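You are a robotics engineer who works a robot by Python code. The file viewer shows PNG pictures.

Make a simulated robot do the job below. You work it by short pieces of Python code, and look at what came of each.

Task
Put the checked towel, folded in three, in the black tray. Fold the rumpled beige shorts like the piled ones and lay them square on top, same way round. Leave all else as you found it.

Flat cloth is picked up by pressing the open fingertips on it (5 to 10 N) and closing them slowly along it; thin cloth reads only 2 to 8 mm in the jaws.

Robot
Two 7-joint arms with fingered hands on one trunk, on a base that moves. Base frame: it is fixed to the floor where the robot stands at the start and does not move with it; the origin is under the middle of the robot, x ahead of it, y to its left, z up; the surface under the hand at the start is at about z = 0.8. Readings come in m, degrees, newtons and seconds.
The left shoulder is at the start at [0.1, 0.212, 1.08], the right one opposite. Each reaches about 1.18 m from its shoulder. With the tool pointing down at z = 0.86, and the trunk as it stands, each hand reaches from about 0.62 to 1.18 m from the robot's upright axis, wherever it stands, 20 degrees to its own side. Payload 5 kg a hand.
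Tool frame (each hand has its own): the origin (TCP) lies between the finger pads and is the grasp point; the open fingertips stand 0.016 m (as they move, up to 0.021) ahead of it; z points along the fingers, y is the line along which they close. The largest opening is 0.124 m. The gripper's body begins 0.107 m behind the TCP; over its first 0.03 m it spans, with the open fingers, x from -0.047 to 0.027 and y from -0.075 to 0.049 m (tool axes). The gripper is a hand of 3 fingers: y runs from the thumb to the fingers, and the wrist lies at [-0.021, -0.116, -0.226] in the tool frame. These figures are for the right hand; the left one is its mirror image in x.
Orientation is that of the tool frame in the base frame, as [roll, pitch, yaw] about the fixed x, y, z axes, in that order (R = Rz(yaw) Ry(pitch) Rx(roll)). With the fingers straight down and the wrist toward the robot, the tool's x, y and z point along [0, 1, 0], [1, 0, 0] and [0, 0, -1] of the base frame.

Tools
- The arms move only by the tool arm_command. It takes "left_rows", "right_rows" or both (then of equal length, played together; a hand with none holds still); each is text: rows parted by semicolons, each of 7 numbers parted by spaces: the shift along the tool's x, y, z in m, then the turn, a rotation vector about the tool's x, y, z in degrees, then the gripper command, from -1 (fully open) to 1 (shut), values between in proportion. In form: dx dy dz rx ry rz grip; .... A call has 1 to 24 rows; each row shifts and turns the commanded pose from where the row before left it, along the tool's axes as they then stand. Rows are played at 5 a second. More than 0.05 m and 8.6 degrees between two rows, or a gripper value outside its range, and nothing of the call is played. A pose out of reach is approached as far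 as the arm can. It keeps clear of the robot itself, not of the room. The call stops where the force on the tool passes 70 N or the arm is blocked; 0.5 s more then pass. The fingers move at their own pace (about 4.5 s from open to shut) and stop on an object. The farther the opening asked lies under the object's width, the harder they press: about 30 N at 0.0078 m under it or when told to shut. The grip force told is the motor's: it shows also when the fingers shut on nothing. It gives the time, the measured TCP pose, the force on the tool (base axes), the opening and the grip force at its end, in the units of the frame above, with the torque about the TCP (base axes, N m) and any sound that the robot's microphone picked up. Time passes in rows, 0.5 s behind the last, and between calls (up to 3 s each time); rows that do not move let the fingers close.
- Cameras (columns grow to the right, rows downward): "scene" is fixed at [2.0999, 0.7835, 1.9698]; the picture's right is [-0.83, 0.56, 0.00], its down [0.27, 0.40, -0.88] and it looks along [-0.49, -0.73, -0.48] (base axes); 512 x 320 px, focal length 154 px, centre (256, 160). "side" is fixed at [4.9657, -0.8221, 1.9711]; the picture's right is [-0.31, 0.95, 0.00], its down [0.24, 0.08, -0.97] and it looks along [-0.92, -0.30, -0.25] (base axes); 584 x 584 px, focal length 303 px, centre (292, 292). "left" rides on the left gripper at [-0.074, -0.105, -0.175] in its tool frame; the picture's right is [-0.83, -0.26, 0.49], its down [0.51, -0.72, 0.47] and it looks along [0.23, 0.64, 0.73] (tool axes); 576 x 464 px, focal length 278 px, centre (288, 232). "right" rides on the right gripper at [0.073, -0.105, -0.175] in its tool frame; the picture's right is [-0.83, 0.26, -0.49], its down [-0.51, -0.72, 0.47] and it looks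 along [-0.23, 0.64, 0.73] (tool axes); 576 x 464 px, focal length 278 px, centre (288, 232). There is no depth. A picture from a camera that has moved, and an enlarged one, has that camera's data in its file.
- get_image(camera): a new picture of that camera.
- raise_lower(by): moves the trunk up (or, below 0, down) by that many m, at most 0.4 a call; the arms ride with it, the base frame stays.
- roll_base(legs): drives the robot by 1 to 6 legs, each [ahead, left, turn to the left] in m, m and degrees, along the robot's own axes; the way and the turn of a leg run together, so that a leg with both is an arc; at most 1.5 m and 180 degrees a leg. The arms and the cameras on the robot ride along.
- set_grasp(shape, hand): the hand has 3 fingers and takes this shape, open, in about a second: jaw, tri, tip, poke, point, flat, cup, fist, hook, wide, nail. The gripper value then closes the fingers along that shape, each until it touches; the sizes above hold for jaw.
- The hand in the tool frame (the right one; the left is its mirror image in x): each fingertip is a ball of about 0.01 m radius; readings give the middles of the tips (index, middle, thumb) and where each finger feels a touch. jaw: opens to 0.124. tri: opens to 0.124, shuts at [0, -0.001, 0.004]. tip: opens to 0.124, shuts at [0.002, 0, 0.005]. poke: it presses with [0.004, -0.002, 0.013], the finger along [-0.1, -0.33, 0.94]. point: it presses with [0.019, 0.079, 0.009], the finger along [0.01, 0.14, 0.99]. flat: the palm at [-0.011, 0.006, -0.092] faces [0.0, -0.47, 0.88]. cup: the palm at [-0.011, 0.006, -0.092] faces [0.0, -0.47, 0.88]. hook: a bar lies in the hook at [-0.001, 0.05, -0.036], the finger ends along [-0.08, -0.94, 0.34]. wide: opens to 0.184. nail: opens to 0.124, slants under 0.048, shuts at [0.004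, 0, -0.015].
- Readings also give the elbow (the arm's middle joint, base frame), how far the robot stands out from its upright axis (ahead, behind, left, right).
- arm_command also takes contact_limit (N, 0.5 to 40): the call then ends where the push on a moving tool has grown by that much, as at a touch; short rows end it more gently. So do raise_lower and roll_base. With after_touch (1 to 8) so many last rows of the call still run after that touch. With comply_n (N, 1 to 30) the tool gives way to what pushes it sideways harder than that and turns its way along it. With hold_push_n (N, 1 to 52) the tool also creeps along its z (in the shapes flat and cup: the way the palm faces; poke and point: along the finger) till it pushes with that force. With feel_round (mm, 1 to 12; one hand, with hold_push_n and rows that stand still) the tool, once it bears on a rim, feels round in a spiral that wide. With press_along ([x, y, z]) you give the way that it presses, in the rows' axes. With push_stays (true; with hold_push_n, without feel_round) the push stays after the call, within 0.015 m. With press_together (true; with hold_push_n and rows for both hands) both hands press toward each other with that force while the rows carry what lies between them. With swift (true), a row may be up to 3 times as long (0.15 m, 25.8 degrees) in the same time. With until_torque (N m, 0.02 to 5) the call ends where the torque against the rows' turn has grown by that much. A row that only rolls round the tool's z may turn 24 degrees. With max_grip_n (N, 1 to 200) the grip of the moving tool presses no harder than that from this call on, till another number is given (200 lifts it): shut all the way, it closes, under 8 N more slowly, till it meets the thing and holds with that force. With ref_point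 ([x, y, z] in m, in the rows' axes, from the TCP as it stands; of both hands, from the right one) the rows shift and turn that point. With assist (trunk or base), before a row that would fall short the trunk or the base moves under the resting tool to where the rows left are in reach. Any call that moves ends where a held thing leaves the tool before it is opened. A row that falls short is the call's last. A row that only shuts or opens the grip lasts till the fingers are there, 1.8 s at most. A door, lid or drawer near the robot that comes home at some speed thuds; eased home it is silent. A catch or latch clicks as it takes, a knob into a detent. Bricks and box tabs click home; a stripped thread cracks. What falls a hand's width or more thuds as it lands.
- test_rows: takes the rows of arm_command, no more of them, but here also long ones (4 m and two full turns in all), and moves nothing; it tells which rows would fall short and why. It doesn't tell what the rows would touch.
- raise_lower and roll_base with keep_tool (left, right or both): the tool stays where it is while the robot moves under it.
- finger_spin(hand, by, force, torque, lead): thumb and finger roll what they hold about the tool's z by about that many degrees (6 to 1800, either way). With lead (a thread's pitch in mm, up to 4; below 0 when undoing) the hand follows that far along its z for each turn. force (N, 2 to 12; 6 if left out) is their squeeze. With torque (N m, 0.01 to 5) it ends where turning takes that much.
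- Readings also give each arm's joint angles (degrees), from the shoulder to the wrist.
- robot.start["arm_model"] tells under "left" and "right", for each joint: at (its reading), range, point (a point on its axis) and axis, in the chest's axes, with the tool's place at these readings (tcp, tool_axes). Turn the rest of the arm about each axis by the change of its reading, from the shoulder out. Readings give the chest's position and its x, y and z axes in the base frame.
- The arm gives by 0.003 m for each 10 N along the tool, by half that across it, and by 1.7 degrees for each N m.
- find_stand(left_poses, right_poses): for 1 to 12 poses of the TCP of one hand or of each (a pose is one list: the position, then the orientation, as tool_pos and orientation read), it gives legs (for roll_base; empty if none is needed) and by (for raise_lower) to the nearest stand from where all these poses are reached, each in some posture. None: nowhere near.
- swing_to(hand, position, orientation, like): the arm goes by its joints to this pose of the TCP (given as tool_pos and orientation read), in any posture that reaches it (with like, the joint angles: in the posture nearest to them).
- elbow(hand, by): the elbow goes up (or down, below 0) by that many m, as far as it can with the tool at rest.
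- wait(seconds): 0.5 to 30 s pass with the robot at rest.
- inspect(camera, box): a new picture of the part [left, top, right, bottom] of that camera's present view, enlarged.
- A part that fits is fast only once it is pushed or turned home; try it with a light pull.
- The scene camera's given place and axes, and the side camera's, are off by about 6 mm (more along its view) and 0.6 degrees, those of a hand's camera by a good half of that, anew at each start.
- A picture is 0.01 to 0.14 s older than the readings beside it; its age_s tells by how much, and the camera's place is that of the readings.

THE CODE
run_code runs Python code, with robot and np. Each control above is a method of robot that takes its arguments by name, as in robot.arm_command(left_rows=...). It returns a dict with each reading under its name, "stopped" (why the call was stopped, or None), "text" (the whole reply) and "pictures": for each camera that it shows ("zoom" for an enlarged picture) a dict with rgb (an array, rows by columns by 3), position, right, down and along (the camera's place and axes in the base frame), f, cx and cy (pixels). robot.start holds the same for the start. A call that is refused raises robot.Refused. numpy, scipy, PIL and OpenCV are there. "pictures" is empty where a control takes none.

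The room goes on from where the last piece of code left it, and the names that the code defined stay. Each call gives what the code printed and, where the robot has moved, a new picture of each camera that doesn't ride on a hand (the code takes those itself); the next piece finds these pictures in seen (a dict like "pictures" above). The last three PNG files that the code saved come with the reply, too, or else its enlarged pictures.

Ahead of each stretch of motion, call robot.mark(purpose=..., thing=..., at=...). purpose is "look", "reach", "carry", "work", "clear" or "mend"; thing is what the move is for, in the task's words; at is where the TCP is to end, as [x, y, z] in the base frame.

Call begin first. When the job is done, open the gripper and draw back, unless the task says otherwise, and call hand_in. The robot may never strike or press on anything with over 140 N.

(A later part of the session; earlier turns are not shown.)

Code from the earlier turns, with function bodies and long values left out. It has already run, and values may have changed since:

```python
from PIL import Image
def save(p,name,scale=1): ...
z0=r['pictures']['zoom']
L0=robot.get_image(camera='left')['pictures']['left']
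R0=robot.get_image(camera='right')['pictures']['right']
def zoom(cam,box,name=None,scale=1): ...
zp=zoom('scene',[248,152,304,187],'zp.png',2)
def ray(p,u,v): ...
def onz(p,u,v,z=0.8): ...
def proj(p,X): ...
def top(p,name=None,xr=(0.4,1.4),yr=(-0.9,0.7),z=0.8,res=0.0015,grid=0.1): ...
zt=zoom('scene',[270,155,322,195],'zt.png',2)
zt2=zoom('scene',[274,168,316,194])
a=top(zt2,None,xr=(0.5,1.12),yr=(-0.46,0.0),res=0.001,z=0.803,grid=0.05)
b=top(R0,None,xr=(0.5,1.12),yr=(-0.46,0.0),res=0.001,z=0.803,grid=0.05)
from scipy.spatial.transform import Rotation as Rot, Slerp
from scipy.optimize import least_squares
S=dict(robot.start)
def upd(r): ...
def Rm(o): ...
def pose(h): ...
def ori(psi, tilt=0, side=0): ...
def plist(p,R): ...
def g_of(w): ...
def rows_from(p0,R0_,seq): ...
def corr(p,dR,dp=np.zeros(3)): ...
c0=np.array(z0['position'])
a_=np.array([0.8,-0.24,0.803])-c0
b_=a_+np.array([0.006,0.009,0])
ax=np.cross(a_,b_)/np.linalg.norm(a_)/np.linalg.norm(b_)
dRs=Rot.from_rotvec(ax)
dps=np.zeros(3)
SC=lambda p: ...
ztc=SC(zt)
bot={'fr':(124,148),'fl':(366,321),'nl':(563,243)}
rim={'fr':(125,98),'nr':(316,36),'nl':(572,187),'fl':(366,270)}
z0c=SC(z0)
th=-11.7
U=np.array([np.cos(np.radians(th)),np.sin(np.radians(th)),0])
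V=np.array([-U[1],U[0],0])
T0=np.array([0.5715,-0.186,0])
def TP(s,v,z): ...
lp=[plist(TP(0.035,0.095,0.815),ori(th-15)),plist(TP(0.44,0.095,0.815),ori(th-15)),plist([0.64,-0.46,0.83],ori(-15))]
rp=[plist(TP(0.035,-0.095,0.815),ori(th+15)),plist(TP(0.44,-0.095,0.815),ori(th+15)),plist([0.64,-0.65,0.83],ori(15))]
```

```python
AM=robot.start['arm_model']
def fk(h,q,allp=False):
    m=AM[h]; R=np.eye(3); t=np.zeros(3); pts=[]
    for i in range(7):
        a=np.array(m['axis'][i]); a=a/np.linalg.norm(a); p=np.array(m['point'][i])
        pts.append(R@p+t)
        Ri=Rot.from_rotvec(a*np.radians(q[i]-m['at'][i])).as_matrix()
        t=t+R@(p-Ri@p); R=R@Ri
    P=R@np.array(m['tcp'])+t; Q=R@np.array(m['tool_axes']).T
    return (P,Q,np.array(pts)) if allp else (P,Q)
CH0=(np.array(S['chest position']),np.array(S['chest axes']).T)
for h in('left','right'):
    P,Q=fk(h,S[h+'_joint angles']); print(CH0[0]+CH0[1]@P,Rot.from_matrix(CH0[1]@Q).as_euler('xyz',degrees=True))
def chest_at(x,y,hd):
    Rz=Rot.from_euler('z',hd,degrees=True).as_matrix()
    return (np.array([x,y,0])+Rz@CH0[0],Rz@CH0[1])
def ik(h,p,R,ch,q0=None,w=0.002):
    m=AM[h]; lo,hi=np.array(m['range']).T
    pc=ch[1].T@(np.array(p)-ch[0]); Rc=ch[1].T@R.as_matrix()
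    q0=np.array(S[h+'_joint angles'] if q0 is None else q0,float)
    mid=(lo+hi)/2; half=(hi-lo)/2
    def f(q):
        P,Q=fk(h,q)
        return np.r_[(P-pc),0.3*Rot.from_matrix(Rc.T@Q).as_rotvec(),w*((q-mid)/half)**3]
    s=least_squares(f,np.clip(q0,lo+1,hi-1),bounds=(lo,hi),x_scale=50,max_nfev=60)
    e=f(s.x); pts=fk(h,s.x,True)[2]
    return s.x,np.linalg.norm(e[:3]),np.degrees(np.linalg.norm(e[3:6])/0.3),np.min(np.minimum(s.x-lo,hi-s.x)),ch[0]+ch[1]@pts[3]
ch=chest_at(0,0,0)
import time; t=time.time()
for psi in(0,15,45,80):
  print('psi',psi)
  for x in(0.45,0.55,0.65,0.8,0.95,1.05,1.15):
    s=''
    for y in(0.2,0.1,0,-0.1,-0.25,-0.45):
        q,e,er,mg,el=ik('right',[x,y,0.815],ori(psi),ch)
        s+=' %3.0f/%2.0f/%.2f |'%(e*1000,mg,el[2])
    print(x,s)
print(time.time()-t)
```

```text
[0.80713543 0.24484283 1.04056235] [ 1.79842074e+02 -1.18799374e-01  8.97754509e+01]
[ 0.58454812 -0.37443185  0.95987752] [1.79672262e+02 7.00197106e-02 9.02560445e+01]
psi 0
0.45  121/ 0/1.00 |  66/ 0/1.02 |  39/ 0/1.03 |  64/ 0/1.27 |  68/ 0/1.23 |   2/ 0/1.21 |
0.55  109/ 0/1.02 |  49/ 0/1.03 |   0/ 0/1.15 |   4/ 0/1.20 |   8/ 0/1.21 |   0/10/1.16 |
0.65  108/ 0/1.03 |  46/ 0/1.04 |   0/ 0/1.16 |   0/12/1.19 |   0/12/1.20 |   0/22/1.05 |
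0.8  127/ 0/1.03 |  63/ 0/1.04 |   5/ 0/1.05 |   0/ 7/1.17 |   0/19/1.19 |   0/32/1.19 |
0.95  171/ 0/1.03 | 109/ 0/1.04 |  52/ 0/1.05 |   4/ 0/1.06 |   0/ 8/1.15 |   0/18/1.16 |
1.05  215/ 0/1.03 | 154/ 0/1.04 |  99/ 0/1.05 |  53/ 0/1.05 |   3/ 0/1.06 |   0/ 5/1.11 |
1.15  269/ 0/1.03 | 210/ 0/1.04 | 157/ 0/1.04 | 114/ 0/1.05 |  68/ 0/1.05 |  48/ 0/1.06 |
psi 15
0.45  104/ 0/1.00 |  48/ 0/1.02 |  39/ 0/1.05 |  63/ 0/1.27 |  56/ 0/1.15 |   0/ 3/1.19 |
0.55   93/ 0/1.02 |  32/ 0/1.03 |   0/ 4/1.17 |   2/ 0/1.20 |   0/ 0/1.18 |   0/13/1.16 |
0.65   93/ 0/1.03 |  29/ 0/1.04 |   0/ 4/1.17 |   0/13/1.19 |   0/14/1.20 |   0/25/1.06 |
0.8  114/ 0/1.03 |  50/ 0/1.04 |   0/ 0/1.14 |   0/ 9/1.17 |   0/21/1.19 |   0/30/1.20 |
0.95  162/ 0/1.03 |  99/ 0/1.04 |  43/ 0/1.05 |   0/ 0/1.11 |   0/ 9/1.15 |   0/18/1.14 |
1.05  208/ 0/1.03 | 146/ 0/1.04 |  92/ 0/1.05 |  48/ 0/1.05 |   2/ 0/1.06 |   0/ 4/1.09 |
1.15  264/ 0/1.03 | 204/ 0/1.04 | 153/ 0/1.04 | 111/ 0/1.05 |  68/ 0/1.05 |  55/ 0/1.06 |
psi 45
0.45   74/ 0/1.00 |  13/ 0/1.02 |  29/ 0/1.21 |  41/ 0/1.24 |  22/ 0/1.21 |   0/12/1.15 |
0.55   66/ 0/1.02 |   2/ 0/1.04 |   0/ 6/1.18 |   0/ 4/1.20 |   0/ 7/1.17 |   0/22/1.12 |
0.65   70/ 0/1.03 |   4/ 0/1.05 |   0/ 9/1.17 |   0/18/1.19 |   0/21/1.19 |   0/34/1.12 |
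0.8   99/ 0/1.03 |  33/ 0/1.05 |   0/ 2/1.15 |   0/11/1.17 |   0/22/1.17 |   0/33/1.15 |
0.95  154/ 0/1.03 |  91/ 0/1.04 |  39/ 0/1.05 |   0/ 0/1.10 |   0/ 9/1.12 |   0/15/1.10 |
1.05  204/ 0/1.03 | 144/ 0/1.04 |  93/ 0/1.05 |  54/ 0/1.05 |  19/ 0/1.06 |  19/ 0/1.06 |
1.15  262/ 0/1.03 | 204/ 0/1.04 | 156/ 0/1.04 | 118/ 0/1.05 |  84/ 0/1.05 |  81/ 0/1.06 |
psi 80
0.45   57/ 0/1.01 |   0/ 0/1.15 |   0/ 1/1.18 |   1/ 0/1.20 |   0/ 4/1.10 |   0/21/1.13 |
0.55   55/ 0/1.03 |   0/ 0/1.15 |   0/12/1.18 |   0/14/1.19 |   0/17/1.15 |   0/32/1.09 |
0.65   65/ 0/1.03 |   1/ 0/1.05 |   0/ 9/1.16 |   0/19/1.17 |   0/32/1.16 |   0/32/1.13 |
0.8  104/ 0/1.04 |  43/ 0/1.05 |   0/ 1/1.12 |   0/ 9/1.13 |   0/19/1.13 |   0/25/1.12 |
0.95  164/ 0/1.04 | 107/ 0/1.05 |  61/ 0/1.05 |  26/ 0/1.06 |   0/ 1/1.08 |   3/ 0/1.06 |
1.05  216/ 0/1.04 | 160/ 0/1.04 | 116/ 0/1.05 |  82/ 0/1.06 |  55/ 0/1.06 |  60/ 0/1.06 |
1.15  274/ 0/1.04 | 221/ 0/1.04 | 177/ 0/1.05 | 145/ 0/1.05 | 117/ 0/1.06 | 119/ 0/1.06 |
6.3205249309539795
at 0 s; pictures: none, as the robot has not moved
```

```python
np.set_printoptions(suppress=True,linewidth=200,precision=3)
for p in([0.65,0.2,0.815],[0.65,0.0,0.815],[0.8,0,0.815],[0.95,-0.1,0.815],[1.05,-0.1,0.815],[0.55,-0.1,0.815],[0.55,-0.25,0.815]):
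    q,e,er,mg,el=ik('right',p,ori(15),ch)
    print(p,q.round(0),round(e,3),round(er,1),el)
    p0,R0_=pose('right')
    print('   ',robot.test_rows(right_rows=rows_from(p0,R0_,[(p,ori(15),-1)]))['text'])
```

```text
[0.65, 0.2, 0.815] [-61. 147.  90. 124.  45. -69.  82.] 0.093 13.4 [ 0.518 -0.442  1.027]
    right hand would fall short: row 1 (row 1: joint 2 at its end (1 is at the shoulder); short by 0.165 m and 4.0 degrees; another posture of the arm reaches the last pose; with assist the robot looks for a place from which the rows are in reach)
right fingertips at the last pose, as now bent (base frame): [[0.717, 0.227, 0.811], [0.724, 0.203, 0.81], [0.581, 0.181, 0.813]]
[0.65, 0.0, 0.815] [-39. 143.  69. 127.  53. -67.  87.] 0.0 0.0 [ 0.494 -0.473  1.166]
    every row is in reach
right fingertips at the last pose, as now bent (base frame): [[0.717, 0.027, 0.811], [0.724, 0.003, 0.81], [0.581, -0.019, 0.813]]
[0.8, 0, 0.815] [-44. 147.  73. 105.  60. -59.  70.] 0.0 0.0 [ 0.516 -0.443  1.142]
    every row is in reach
right fingertips at the last pose, as now bent (base frame): [[0.867, 0.027, 0.811], [0.874, 0.003, 0.81], [0.731, -0.019, 0.813]]
[0.95, -0.1, 0.815] [-48. 147.  76.  81.  72. -50.  43.] 0.0 0.0 [ 0.519 -0.443  1.115]
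    every row is in reach
right fingertips at the last pose, as now bent (base frame): [[1.017, -0.073, 0.811], [1.024, -0.097, 0.81], [0.881, -0.119, 0.813]]
[1.05, -0.1, 0.815] [-57. 147.  90.  72.  68. -48.  32.] 0.048 6.2 [ 0.52  -0.442  1.053]
    right hand would fall short: row 1 (row 1: joint 2 at its end (1 is at the shoulder); short by 0.076 m and 2.0 degrees; another posture of the arm reaches the last pose; with assist the robot looks for a place from which the rows are in reach)
right fingertips at the last pose, as now bent (base frame): [[1.117, -0.073, 0.811], [1.124, -0.097, 0.81], [0.981, -0.119, 0.813]]
[0.55, -0.1, 0.815] [-29. 130.  56. 144.  48. -64.  91.] 0.002 0.3 [ 0.406 -0.562  1.2  ]
    right hand would fall short: row 1 (row 1: joint 4 at its end (1 is at the shoulder); short by 0.112 m and 5.0 degrees; the last pose is in reach with the trunk moved by 0.05 m; with assist the robot looks for a place from which the rows are in reach)
right fingertips at the last pose, as now bent (base frame): [[0.617, -0.073, 0.811], [0.624, -0.097, 0.81], [0.481, -0.119, 0.813]]
[0.55, -0.25, 0.815] [ -5. 108.  29. 144.  52. -51.  67.] 0.0 0.0 [ 0.23  -0.662  1.181]
    every row is in reach
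right fingertips at the last pose, as now bent (base frame): [[0.616, -0.223, 0.811], [0.624, -0.247, 0.81], [0.481, -0.269, 0.813]]
at 0 s; pictures: scene, side
```

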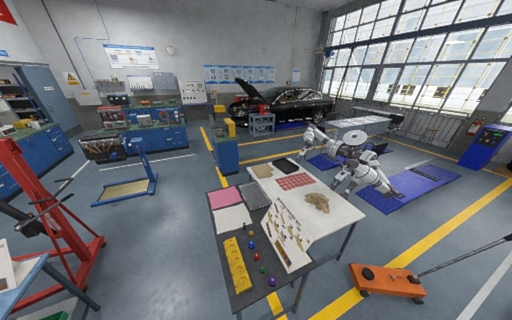

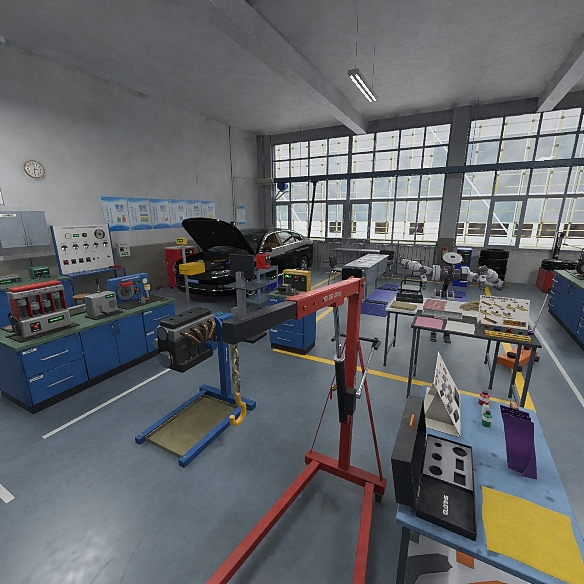

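```python
qL=np.array(S['left_joint angles'])
P,Q=fk('right',qL); print(CH0[0]+CH0[1]@P,Rot.from_matrix(CH0[1]@Q).as_euler('xyz',degrees=True))
for psi,tilt in((15,0),(45,0),(15,-25),(15,30)):
  print('psi',psi,'tilt',tilt)
  for x in(0.5,0.55,0.65,0.8,0.95,1.05,1.15):
    s=''
    for y in(0.2,0.1,0,-0.1,-0.25,-0.45):
        q,e,er,mg,el=ik('right',[x,y,0.815],ori(psi,tilt),ch,qL)
        s+=' %3.0f/%2.0f/%.2f |'%(e*1000,mg,el[2])
        if y==-0.1: qq=q
    print('%.2f'%x,s,qq.round(0))
```

```text
[ 0.807 -0.245  1.04 ] [179.852   0.125  90.242]
psi 15 tilt 0
0.50    0/16/1.11 |   0/ 5/1.10 |  12/ 0/1.04 |  34/ 0/0.91 |  28/ 0/0.94 |   0/ 8/1.18 | [ 93.  50. -60. 144.  50. -96.  64.]
0.55    0/20/1.09 |   0/11/1.07 |   0/ 4/1.04 |   2/ 0/1.00 |   0/ 0/1.03 |   0/13/1.16 | [111.  56. -80. 144.  47. -84.  72.]
0.65    0/30/1.06 |   0/23/1.04 |   0/17/1.02 |   0/13/1.00 |   0/14/1.01 |   0/25/1.06 | [111.  53. -78. 131.  50. -78.  64.]
0.80    0/35/1.02 |   0/38/1.01 |   0/39/1.00 |   0/36/0.99 |   0/36/0.98 |   0/46/0.98 | [110.  44. -74. 108.  53. -72.  49.]
0.95    0/26/1.01 |   0/37/0.99 |   0/46/0.98 |   0/47/0.97 |   0/50/0.97 |   0/52/0.97 | [110.  32. -69.  81.  55. -68.  32.]
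1.05    0/ 9/1.05 |   0/25/1.01 |   0/35/0.99 |   0/43/0.98 |   0/51/0.98 |   0/36/0.99 | [112.  20. -64.  56.  56. -64.  17.]
1.15   60/ 5/1.05 |  38/ 7/1.05 |  23/ 7/1.06 |  15/ 7/1.06 |  16/ 7/1.06 |  41/ 7/1.06 | [120.  -1. -35.   9.  40. -53. -10.]
psi 45 tilt 0
0.50    0/15/1.02 |   0/ 6/1.00 |   0/ 0/0.98 |  12/ 0/0.90 |   0/ 1/1.05 |   0/17/1.14 | [ 83.  57. -49. 144.  61. -78.  30.]
0.55    0/20/1.01 |   0/12/0.99 |   0/ 6/0.98 |   0/ 4/0.98 |   0/ 7/1.03 |   0/22/1.12 | [101.  61. -69. 140.  62. -67.  34.]
0.65    0/32/0.99 |   0/25/0.98 |   0/20/0.97 |   0/18/0.97 |   0/21/0.99 |   0/34/1.03 | [103.  55. -68. 126.  66. -65.  24.]
0.80    0/38/0.97 |   0/48/0.97 |   0/44/0.96 |   0/42/0.96 |   0/44/0.97 |   0/48/0.98 | [105.  45. -66. 102.  72. -65.   9.]
0.95    0/27/1.00 |   0/37/0.98 |   0/46/0.97 |   0/50/0.96 |   0/48/0.97 |   0/42/0.98 | [108.  31. -63.  73.  75. -65.  -9.]
1.05   10/ 7/1.06 |   0/22/1.02 |   0/32/1.00 |   0/39/0.99 |   0/36/0.99 |  13/ 7/1.06 | [113.  16. -58.  42.  77. -65. -27.]
1.15   72/ 7/1.05 |  54/ 7/1.05 |  42/ 7/1.06 |  38/ 7/1.06 |  43/ 7/1.06 |  71/ 7/1.06 | [121.   3. -56.   9.  82. -57. -47.]
psi 15 tilt -25
0.50    0/29/1.11 |   0/19/1.10 |   0/12/1.09 |   0/ 7/1.07 |   0/ 6/1.05 |   0/17/1.16 | [124.  51. -89. 137.  77. -86.  71.]
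0.55    0/31/1.10 |   0/25/1.10 |   0/18/1.08 |   0/14/1.06 |   0/13/1.05 |   0/23/1.06 | [124.  50. -89. 130.  77. -86.  66.]
0.65    0/31/1.09 |   0/31/1.08 |   0/31/1.07 |   0/29/1.06 |   0/28/1.05 |   0/33/1.04 | [123.  45. -88. 115.  78. -84.  56.]
0.80    0/27/1.07 |   0/32/1.06 |   0/32/1.06 |   0/32/1.05 |   0/32/1.05 |   0/33/1.04 | [123.  36. -86.  90.  79. -83.  40.]
0.95    5/ 2/1.07 |   0/22/1.05 |   0/33/1.05 |   0/33/1.05 |   0/31/1.03 |   0/31/1.04 | [122.  20. -81.  55.  78. -82.  19.]
1.05   59/ 5/1.07 |  39/ 7/1.07 |  24/ 7/1.07 |  16/ 7/1.07 |  15/ 7/1.07 |  34/ 7/1.07 | [123.  -2. -52.   9.  53. -78.  -6.]
1.15  117/ 6/1.07 |  97/ 7/1.07 |  83/ 7/1.07 |  75/ 7/1.07 |  74/ 7/1.07 |  92/ 7/1.07 | [122.  -2. -38.   9.  38. -69.  -7.]
psi 15 tilt 30
0.50    0/ 1/0.89 |  17/ 0/0.61 |  76/ 0/0.61 | 107/ 0/0.62 |  63/ 0/1.22 |   0/ 5/1.13 | [ 31.  16. -10. 144.  16. -66.   7.]
0.55    0/ 9/0.79 |   0/ 2/0.65 |  42/ 0/0.64 |  68/ 0/0.67 |  38/ 0/1.14 |   0/ 9/1.14 | [ 43.  32. -22. 144.  10. -71.  29.]
0.65    0/21/0.79 |   0/12/0.74 |   0/ 6/0.78 |   0/ 3/0.84 |   0/ 5/0.94 |   0/19/1.12 | [ 73.  53. -53. 141.   7. -70.  61.]
0.80    0/37/0.84 |   0/31/0.82 |   0/25/0.83 |   0/23/0.85 |   0/25/0.90 |   0/37/0.99 | [ 81.  46. -53. 121.  14. -60.  54.]
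0.95    0/33/0.89 |   0/42/0.86 |   0/49/0.85 |   0/47/0.84 |   0/48/0.86 |   0/60/0.91 | [ 88.  35. -50.  97.  21. -50.  41.]
1.05    0/27/0.93 |   0/36/0.90 |   0/44/0.88 |   0/51/0.87 |   0/59/0.87 |   0/61/0.92 | [ 95.  28. -51.  78.  27. -42.  32.]
1.15    0/ 8/1.01 |   0/25/0.97 |   0/35/0.94 |   0/41/0.92 |   0/47/0.91 |   0/22/0.96 | [104.  18. -55.  52.  39. -31.  19.]
at 0 s; pictures: none, as the robot has not moved
```

```python
print('ramp',onz(ztc,675/2,90/2,0.0),onz(ztc,932/2,266/2,0.0))
robot.mark(purpose='reach',thing='checked towel',at=list(map(float,TP(0.035,-0.095,0.82))))
r=upd(robot.roll_base(legs=[[-0.02,-0.21,-10]]))
print(r['text'])
def cam(h,name=None,scale=1.5):
    p=robot.get_image(camera=h)['pictures'][h]
    if name: save(p,name,scale)
    return p
L1=cam('left','l.png'); R1=cam('right','r.png')
```

```text
ramp [-0.977 -1.406  0.   ] [-0.867 -0.843  0.   ]
clock: 3.0
left_tool_pos: [0.7984, -0.1113, 1.041]
left_orientation: [179.8, -0.2, 79.8]
left_wrist_force: [0.1, -0.2, 0.0]
left_ft_torque: [0.03, 0.01, 0.01]
left_opening: 0.1238
left_grip_force: 0.0
left_shape: jaw
left_fingertips: [[-0.0097, 0.0715, 0.0042], [0.0163, 0.0713, 0.0049], [-0.0001, -0.0722, 0.0023]]
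left_joint angles: [113.4, 47.0, -48.3, 104.4, 59.3, -97.8, 42.7]
left_elbow: [0.492, 0.246, 1.0251]
right_tool_pos: [0.4718, -0.6823, 0.9597]
right_orientation: [179.7, 0.0, 80.3]
right_wrist_force: [0.0, -0.2, 0.1]
right_ft_torque: [0.04, -0.01, 0.02]
right_opening: 0.1238
right_grip_force: 0.1
right_shape: jaw
right_fingertips: [[0.0094, 0.0713, 0.0039], [-0.0157, 0.0722, 0.0056], [0.0, -0.0733, 0.0023]]
right_joint angles: [42.8, 110.2, -0.6, 134.4, 79.1, -54.4, 53.2]
right_elbow: [-0.0369, -0.883, 1.248]
trunk travel left (down, up): [-0.269, 0.295]
robot x, y, heading: [-0.0381, -0.2135, -10.2]
stands out: [0.9, 0.3, 0.64, 0.76]
chest position: [0.0444, -0.2268, 1.092]
chest axes: [[0.792, -0.1393, -0.5944], [0.1734, 0.9848, 0.0003], [0.5853, -0.1033, 0.8042]]
at 3 s; pictures: scene, side, l.png, r.png
```

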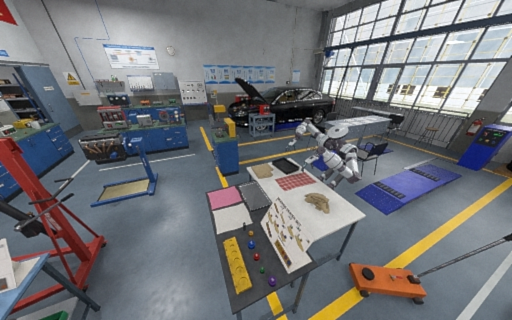

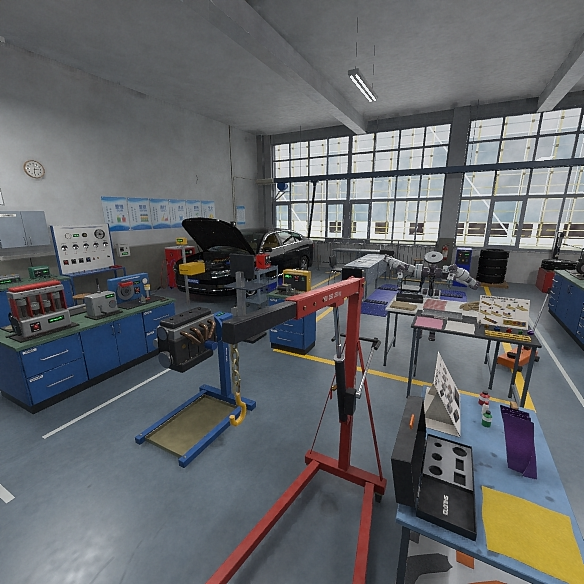

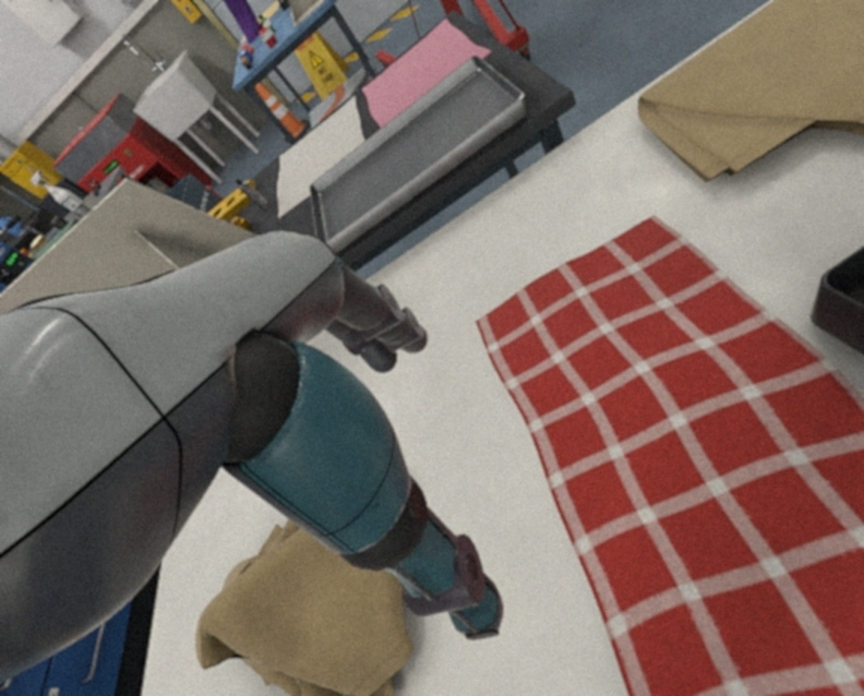

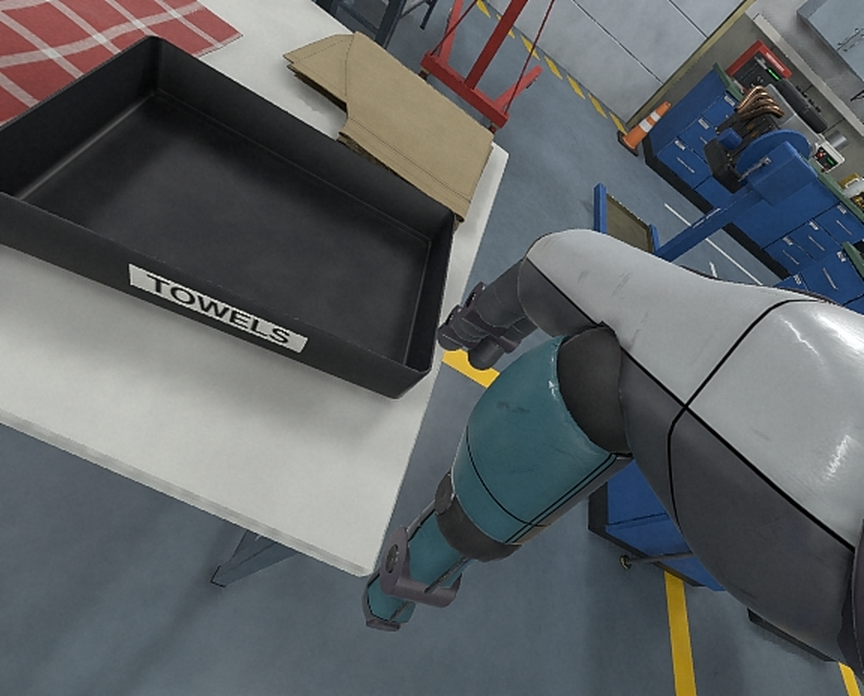

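```python
zr=zoom('right',[180,10,345,150],'zr.png',1.8)
zl=zoom('left',[410,0,576,134],'zl.png',1.6)
a=top(SC(zt),None,xr=(0.5,1.25),yr=(-0.62,0.0),res=0.001,z=0.803,grid=0.05)
b=top(L1,None,xr=(0.5,1.25),yr=(-0.62,0.0),res=0.001,z=0.803,grid=0.05)
Image.fromarray(np.hstack([a,b])).save('cmp.png')
```

```text
at 3 s; pictures: zr.png, zl.png, cmp.png
```

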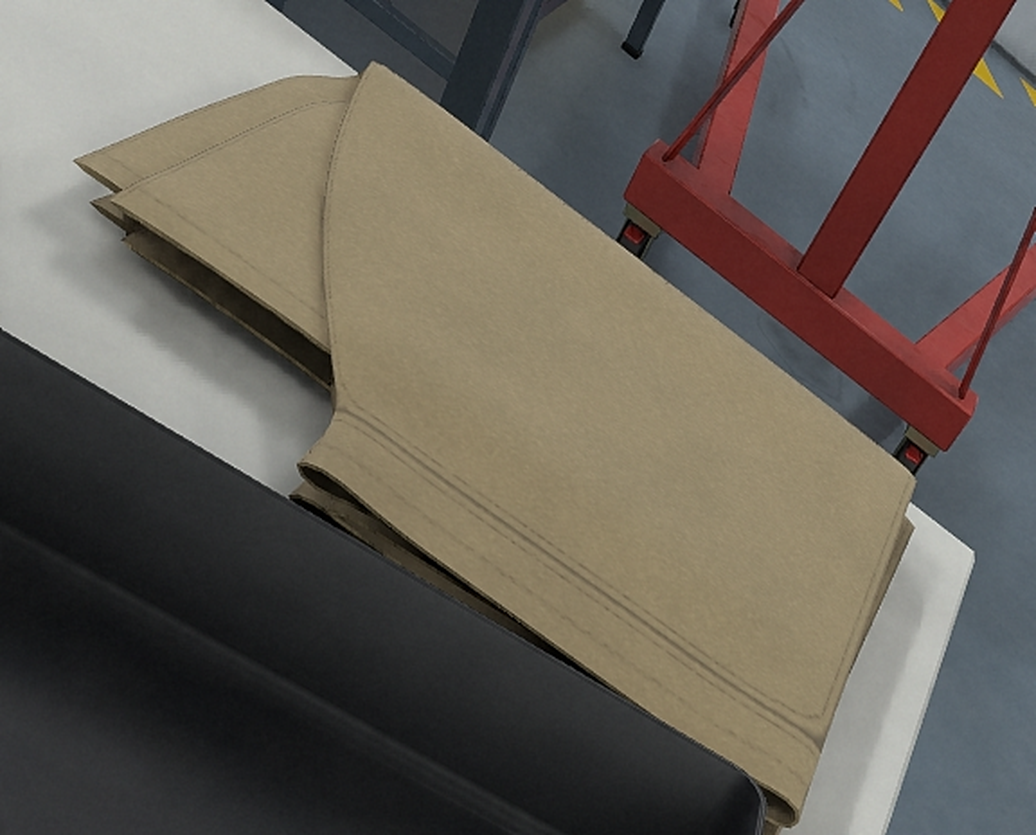

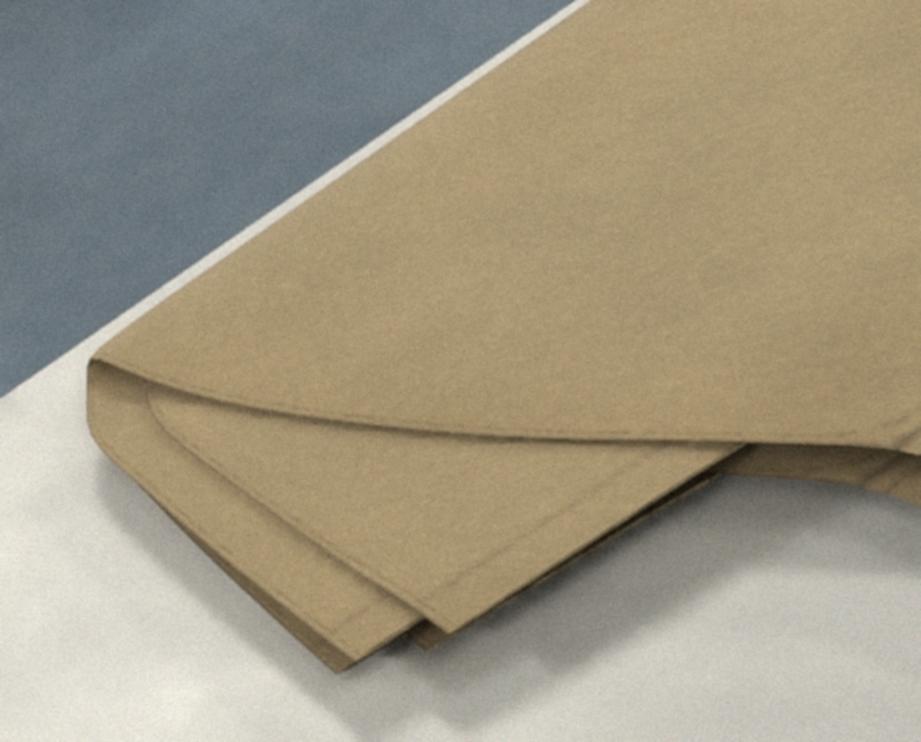

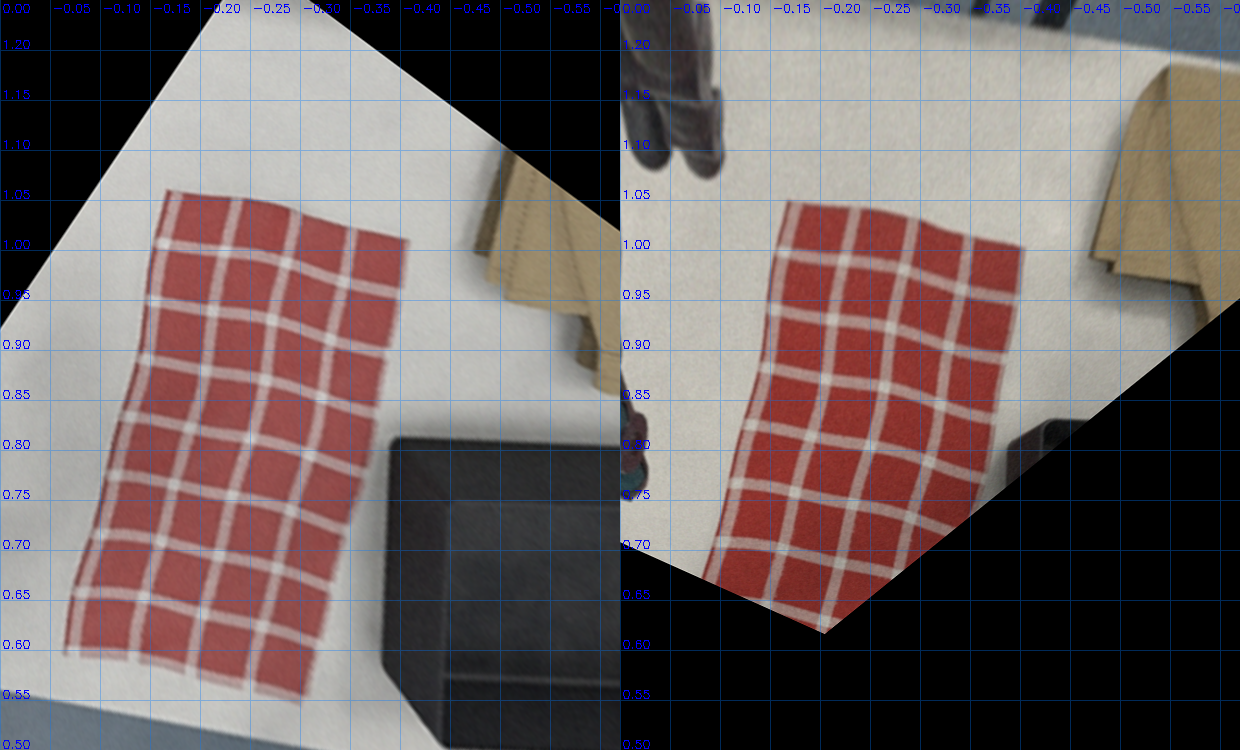

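```python
def chest(): return (np.array(S['chest position']),np.array(S['chest axes']).T)
def show(r):
    print('t',r['clock'],'stopped:',r['stopped'])
    for h in('left','right'):
        print(h,np.array(S[h+'_tool_pos']),S[h+'_orientation'],'F',S[h+'_wrist_force'],'open',S[h+'_opening'],'gf',S[h+'_grip_force'],'q',S[h+'_joint angles'],'el',S[h+'_elbow'])
    known=('clock','left_','right_','trunk travel','robot x','stands out','chest ')
    for l in r['text'].split('\n'):
        if not l.startswith(known) or 'touch' in l or 'mean' in l: print('  |',l)
G={'left':-1.0,'right':-1.0}
def mark(purpose,thing,at): robot.mark(purpose=purpose,thing=thing,at=[float(x) for x in at])
from scipy.interpolate import PchipInterpolator
def path(h,wps,n,ease=True,grip=None,start=None):
    """wps: list of (pos,R); smooth path through them in n rows. grip: final value or list per row"""
    p0,R0_=pose(h) if start is None else start
    P=np.array([p0]+[w[0] for w in wps],float); Rs=Rot.concatenate([R0_]+[w[1] for w in wps])
    d=np.linalg.norm(np.diff(P,axis=0),axis=1)+0.15*np.array([(Rs[i].inv()*Rs[i+1]).magnitude() for i in range(len(wps))])+1e-6
    s=np.r_[0,np.cumsum(d)]/d.sum()
    t=np.arange(1,n+1)/n
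    if ease: t=0.5*t+0.5*(0.5-0.5*np.cos(np.pi*t))
    t=np.clip(t,0,1); s[-1]=1
    Pi=PchipInterpolator(s,P)(t); Ri=Slerp(s,Rs)(t)
    if grip is None: grip=G[h]
    gs=[grip]*n if np.isscalar(grip) else list(grip)
    return [(Pi[i],Ri[i],gs[i]) for i in range(n)]
def play(L=None,R=None,test=False,quiet=False,**kw):
    a={}
    for h,seq in(('left',L),('right',R)):
        if seq is not None: a[h+'_rows']=rows_from(*pose(h),seq)
    if test:
        t=robot.test_rows(**a)['text']; print('\n'.join(l for l in t.split('\n') if 'fingertips' not in l)); return t
    r=upd(robot.arm_command(**a,**kw))
    for h,seq in(('left',L),('right',R)):
        if seq is not None: G[h]=seq[-1][2]
    if not quiet: show(r)
    return r
pR=TP(0.036,-0.09,0.95); pL=TP(0.036,0.09,0.87)
q,e,er,mg,el=ik('right',pR,ori(th+15),chest(),qL); print(q,e,mg,el)
mark('reach','checked towel',TP(0.036,-0.09,0.82))
r=upd(robot.swing_to(hand='right',position=[float(x) for x in pR],orientation=plist(pR,ori(th+15))[3:],like=[float(x) for x in q])); show(r)
```

```text
[133.421  33.778 -83.893 126.673  64.192 -87.831  79.576] 7.526385086081745e-06 17.327129738881624 [ 0.39  -0.743  1.134]
t 8.7 stopped: None
left [ 0.798 -0.111  1.041] [179.8, -0.1, 79.8] F [0.2, 0.0, 0.0] open 0.1238 gf 0.1 q [113.4, 47.0, -48.3, 104.4, 59.3, -97.9, 42.7] el [0.492, 0.246, 1.0251]
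right [ 0.589 -0.281  0.95 ] [-179.9, -0.2, 93.2] F [0.1, -0.1, -0.1] open 0.1238 gf 0.2 q [130.7, 33.5, -81.0, 126.6, 63.3, -89.9, 78.6] el [0.394, -0.741, 1.1159]
at 9 s; pictures: scene, side
```

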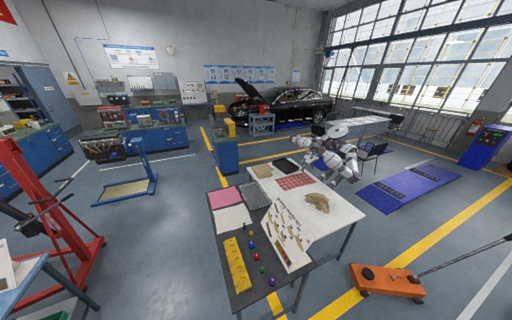

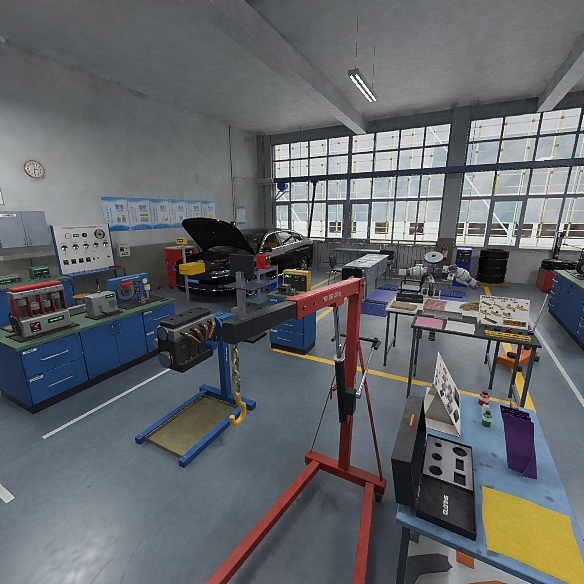

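```python
R2=cam('right')
w=0.05
Ls=path('left',[(TP(0.08,0.11,0.93),ori(th-12)),(TP(0.036,0.09,0.845),ori(th-15))],14,grip=g_of(w))
Rs=path('right',[(TP(0.036,-0.09,0.845),ori(th+15))],14,grip=g_of(w))
t=play(Ls,Rs,test=True)
if 'short' not in t:
    r=play(Ls,Rs)
    print(S['left_fingertips'],S['right_fingertips'])
    L3=cam('left','l.png'); R3=cam('right','r.png')
    a=top(L3,None,xr=(0.5,0.8),yr=(-0.38,0.02),res=0.0006,z=0.803,grid=0.05)
    b=top(R3,None,xr=(0.5,0.8),yr=(-0.38,0.02),res=0.0006,z=0.803,grid=0.05)
    Image.fromarray(np.hstack([a,b])).save('cmp.png')
```

```text
every row is in reach
t 12.0 stopped: None
left [ 0.625 -0.105  0.845] [179.8, -0.1, 63.3] F [0.0, 0.0, -0.2] open 0.0496 gf 0.0 q [88.7, 64.8, -48.2, 133.0, 57.4, -78.2, 44.1] el [0.362, 0.3609, 0.9589]
right [ 0.589 -0.282  0.845] [179.8, 0.0, 93.2] F [0.0, 0.1, 0.0] open 0.0503 gf 0.1 q [123.3, 34.1, -88.0, 128.1, 51.2, -85.9, 81.6] el [0.392, -0.745, 1.0578]
  | left joints allow a turn about the tool's z of: [220.0, -110.0]
  | right joints allow a turn about the tool's z of: [90.0, -240.0]
[[-0.0081, 0.0341, 0.0053], [0.0149, 0.0351, 0.0054], [0.0003, -0.0363, 0.0043]] [[0.0084, 0.0351, 0.0047], [-0.0153, 0.0347, 0.0045], [0.0004, -0.0359, 0.0025]]
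at 12 s; pictures: scene, side, l.png, r.png, cmp.png
```

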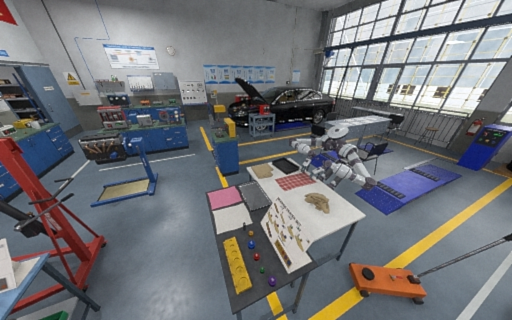

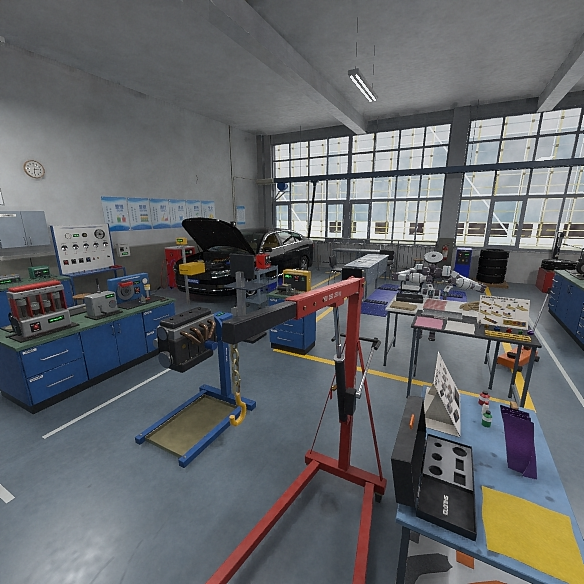

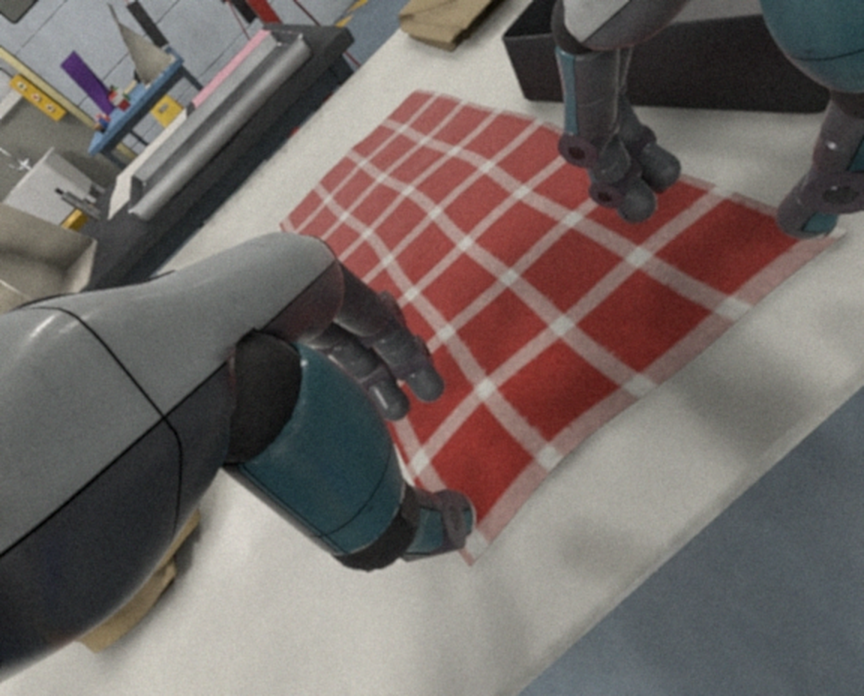

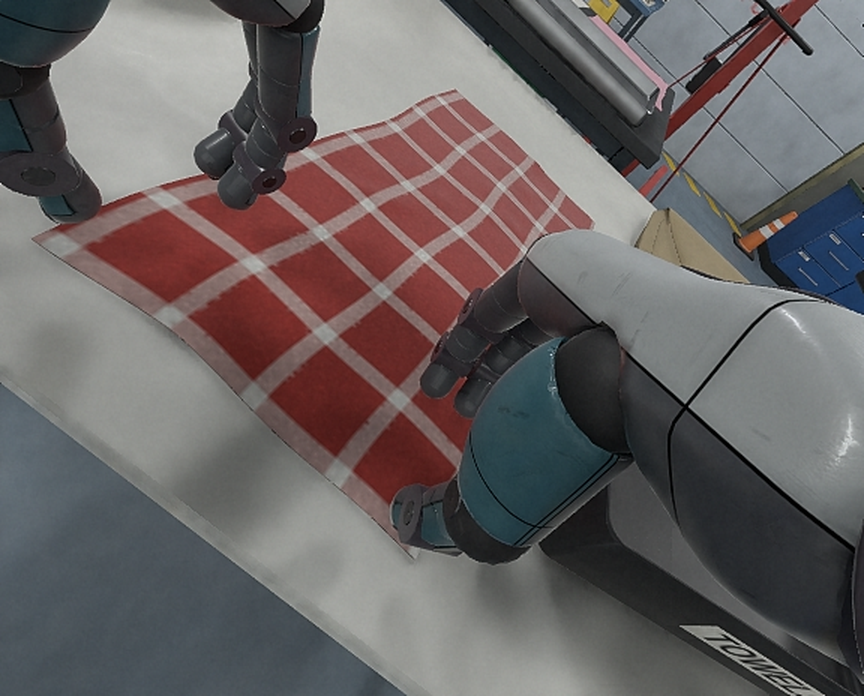

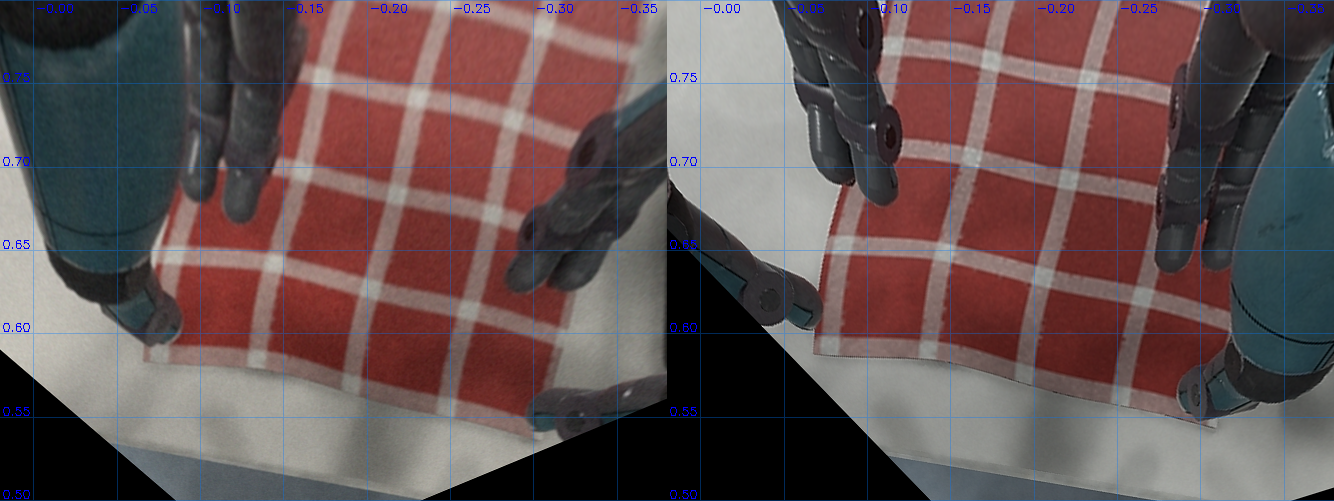

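```python
pl=np.array([0.618,-0.105,0.812]); pr=np.array([0.587,-0.282,0.812])
Ls=path('left',[(pl+[0,0,0.013],ori(th-15)),(pl,ori(th-15))],7,ease=False)
Rs=path('right',[(pr+[0,0,0.013],ori(th+15)),(pr,ori(th+15))],7,ease=False)
r=play(Ls,Rs,contact_limit=3)
```

```text
t 13.9 stopped: stopped in row 7 (right hand): the force on the tool changed by as much as was asked; the commanded pose now lies on the row's line, as far along as the tool got
left [ 0.617 -0.105  0.82 ] [-179.6, -0.1, 63.3] F [0.1, -0.2, 0.1] open 0.0496 gf 0.1 q [86.0, 65.1, -49.0, 133.7, 54.9, -76.9, 44.9] el [0.3552, 0.3632, 0.9512]
right [ 0.587 -0.282  0.82 ] [179.8, 0.3, 93.5] F [0.2, 0.0, 1.0] open 0.0503 gf 0.1 q [120.9, 34.2, -89.1, 128.2, 48.3, -85.4, 81.6] el [0.39, -0.7449, 1.0399]
  | left joints allow a turn about the tool's z of: [220.0, -110.0]
  | right joints allow a turn about the tool's z of: [90.0, -240.0]
  | stopped in row 7 (right hand): the force on the tool changed by as much as was asked; the commanded pose now lies on the row's line, as far along as the tool got
at 14 s; pictures: scene, side
```

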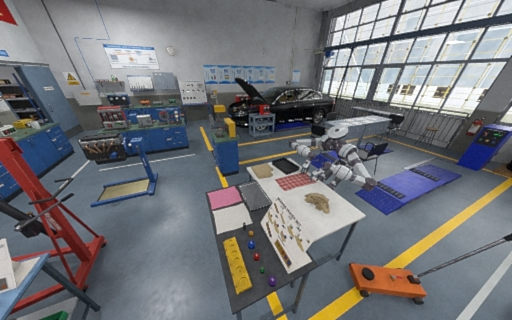

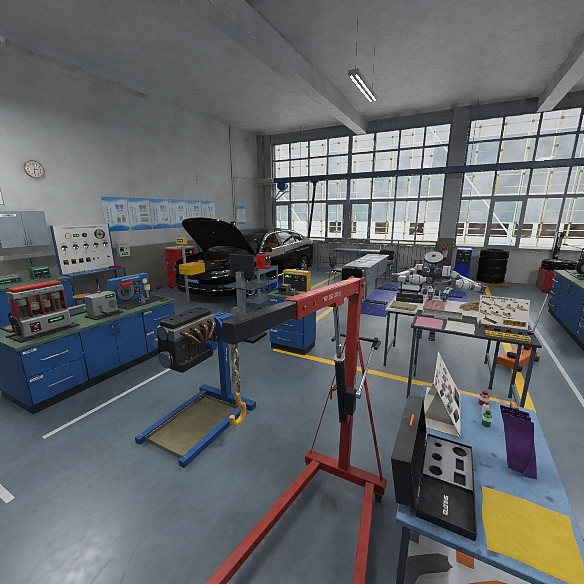

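```python
def pinch(hands,w,push=7,pre=5,post=3,rate=0.005,**kw):
    n=int(np.ceil(w/rate))
    gs=[g_of(w)]*pre+list(np.linspace(g_of(w),1,n+1)[1:])+[1]*post
    assert len(gs)<=24,len(gs)
    rows=';'.join('0 0 0 0 0 0 %.3f'%g for g in gs)
    r=upd(robot.arm_command(hold_push_n=push,**{h+'_rows':rows for h in hands},**kw))
    for h in hands: G[h]=1.0
    show(r); return r
mark('work','checked towel',pose('right')[0])
r=pinch(['left','right'],0.05)
print(S['left_fingertips'],S['right_fingertips'])
L4=cam('left','l.png'); R4=cam('right','r.png')
```

```text
t 20.8 stopped: None
left [ 0.617 -0.105  0.815] [-180.0, 0.0, 63.4] F [0.3, -2.0, 7.4] open 0.0041 gf 30.4 q [85.1, 65.1, -49.0, 133.6, 54.0, -76.1, 44.9] el [0.352, 0.363, 0.9479]
right [ 0.586 -0.281  0.818] [179.7, 0.1, 93.5] F [1.4, 2.9, 9.1] open 0.0027 gf 30.2 q [120.4, 34.1, -88.9, 128.2, 47.7, -85.4, 81.6] el [0.3899, -0.7439, 1.0358]
  | left_mean force: [-0.02, -1.11, 6.29]
  | right_mean force: [0.8, 0.79, 6.6]
  | left joints allow a turn about the tool's z of: [220.0, -110.0]
  | right joints allow a turn about the tool's z of: [90.0, -240.0]
[[-0.0099, 0.0088, 0.004], [0.0157, 0.0088, 0.0014], [0.0002, -0.0025, 0.0]] [[0.0074, 0.0102, 0.004], [-0.0152, 0.0072, 0.0023], [-0.001, -0.0033, 0.0008]]
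at 21 s; pictures: scene, side, l.png, r.png
```

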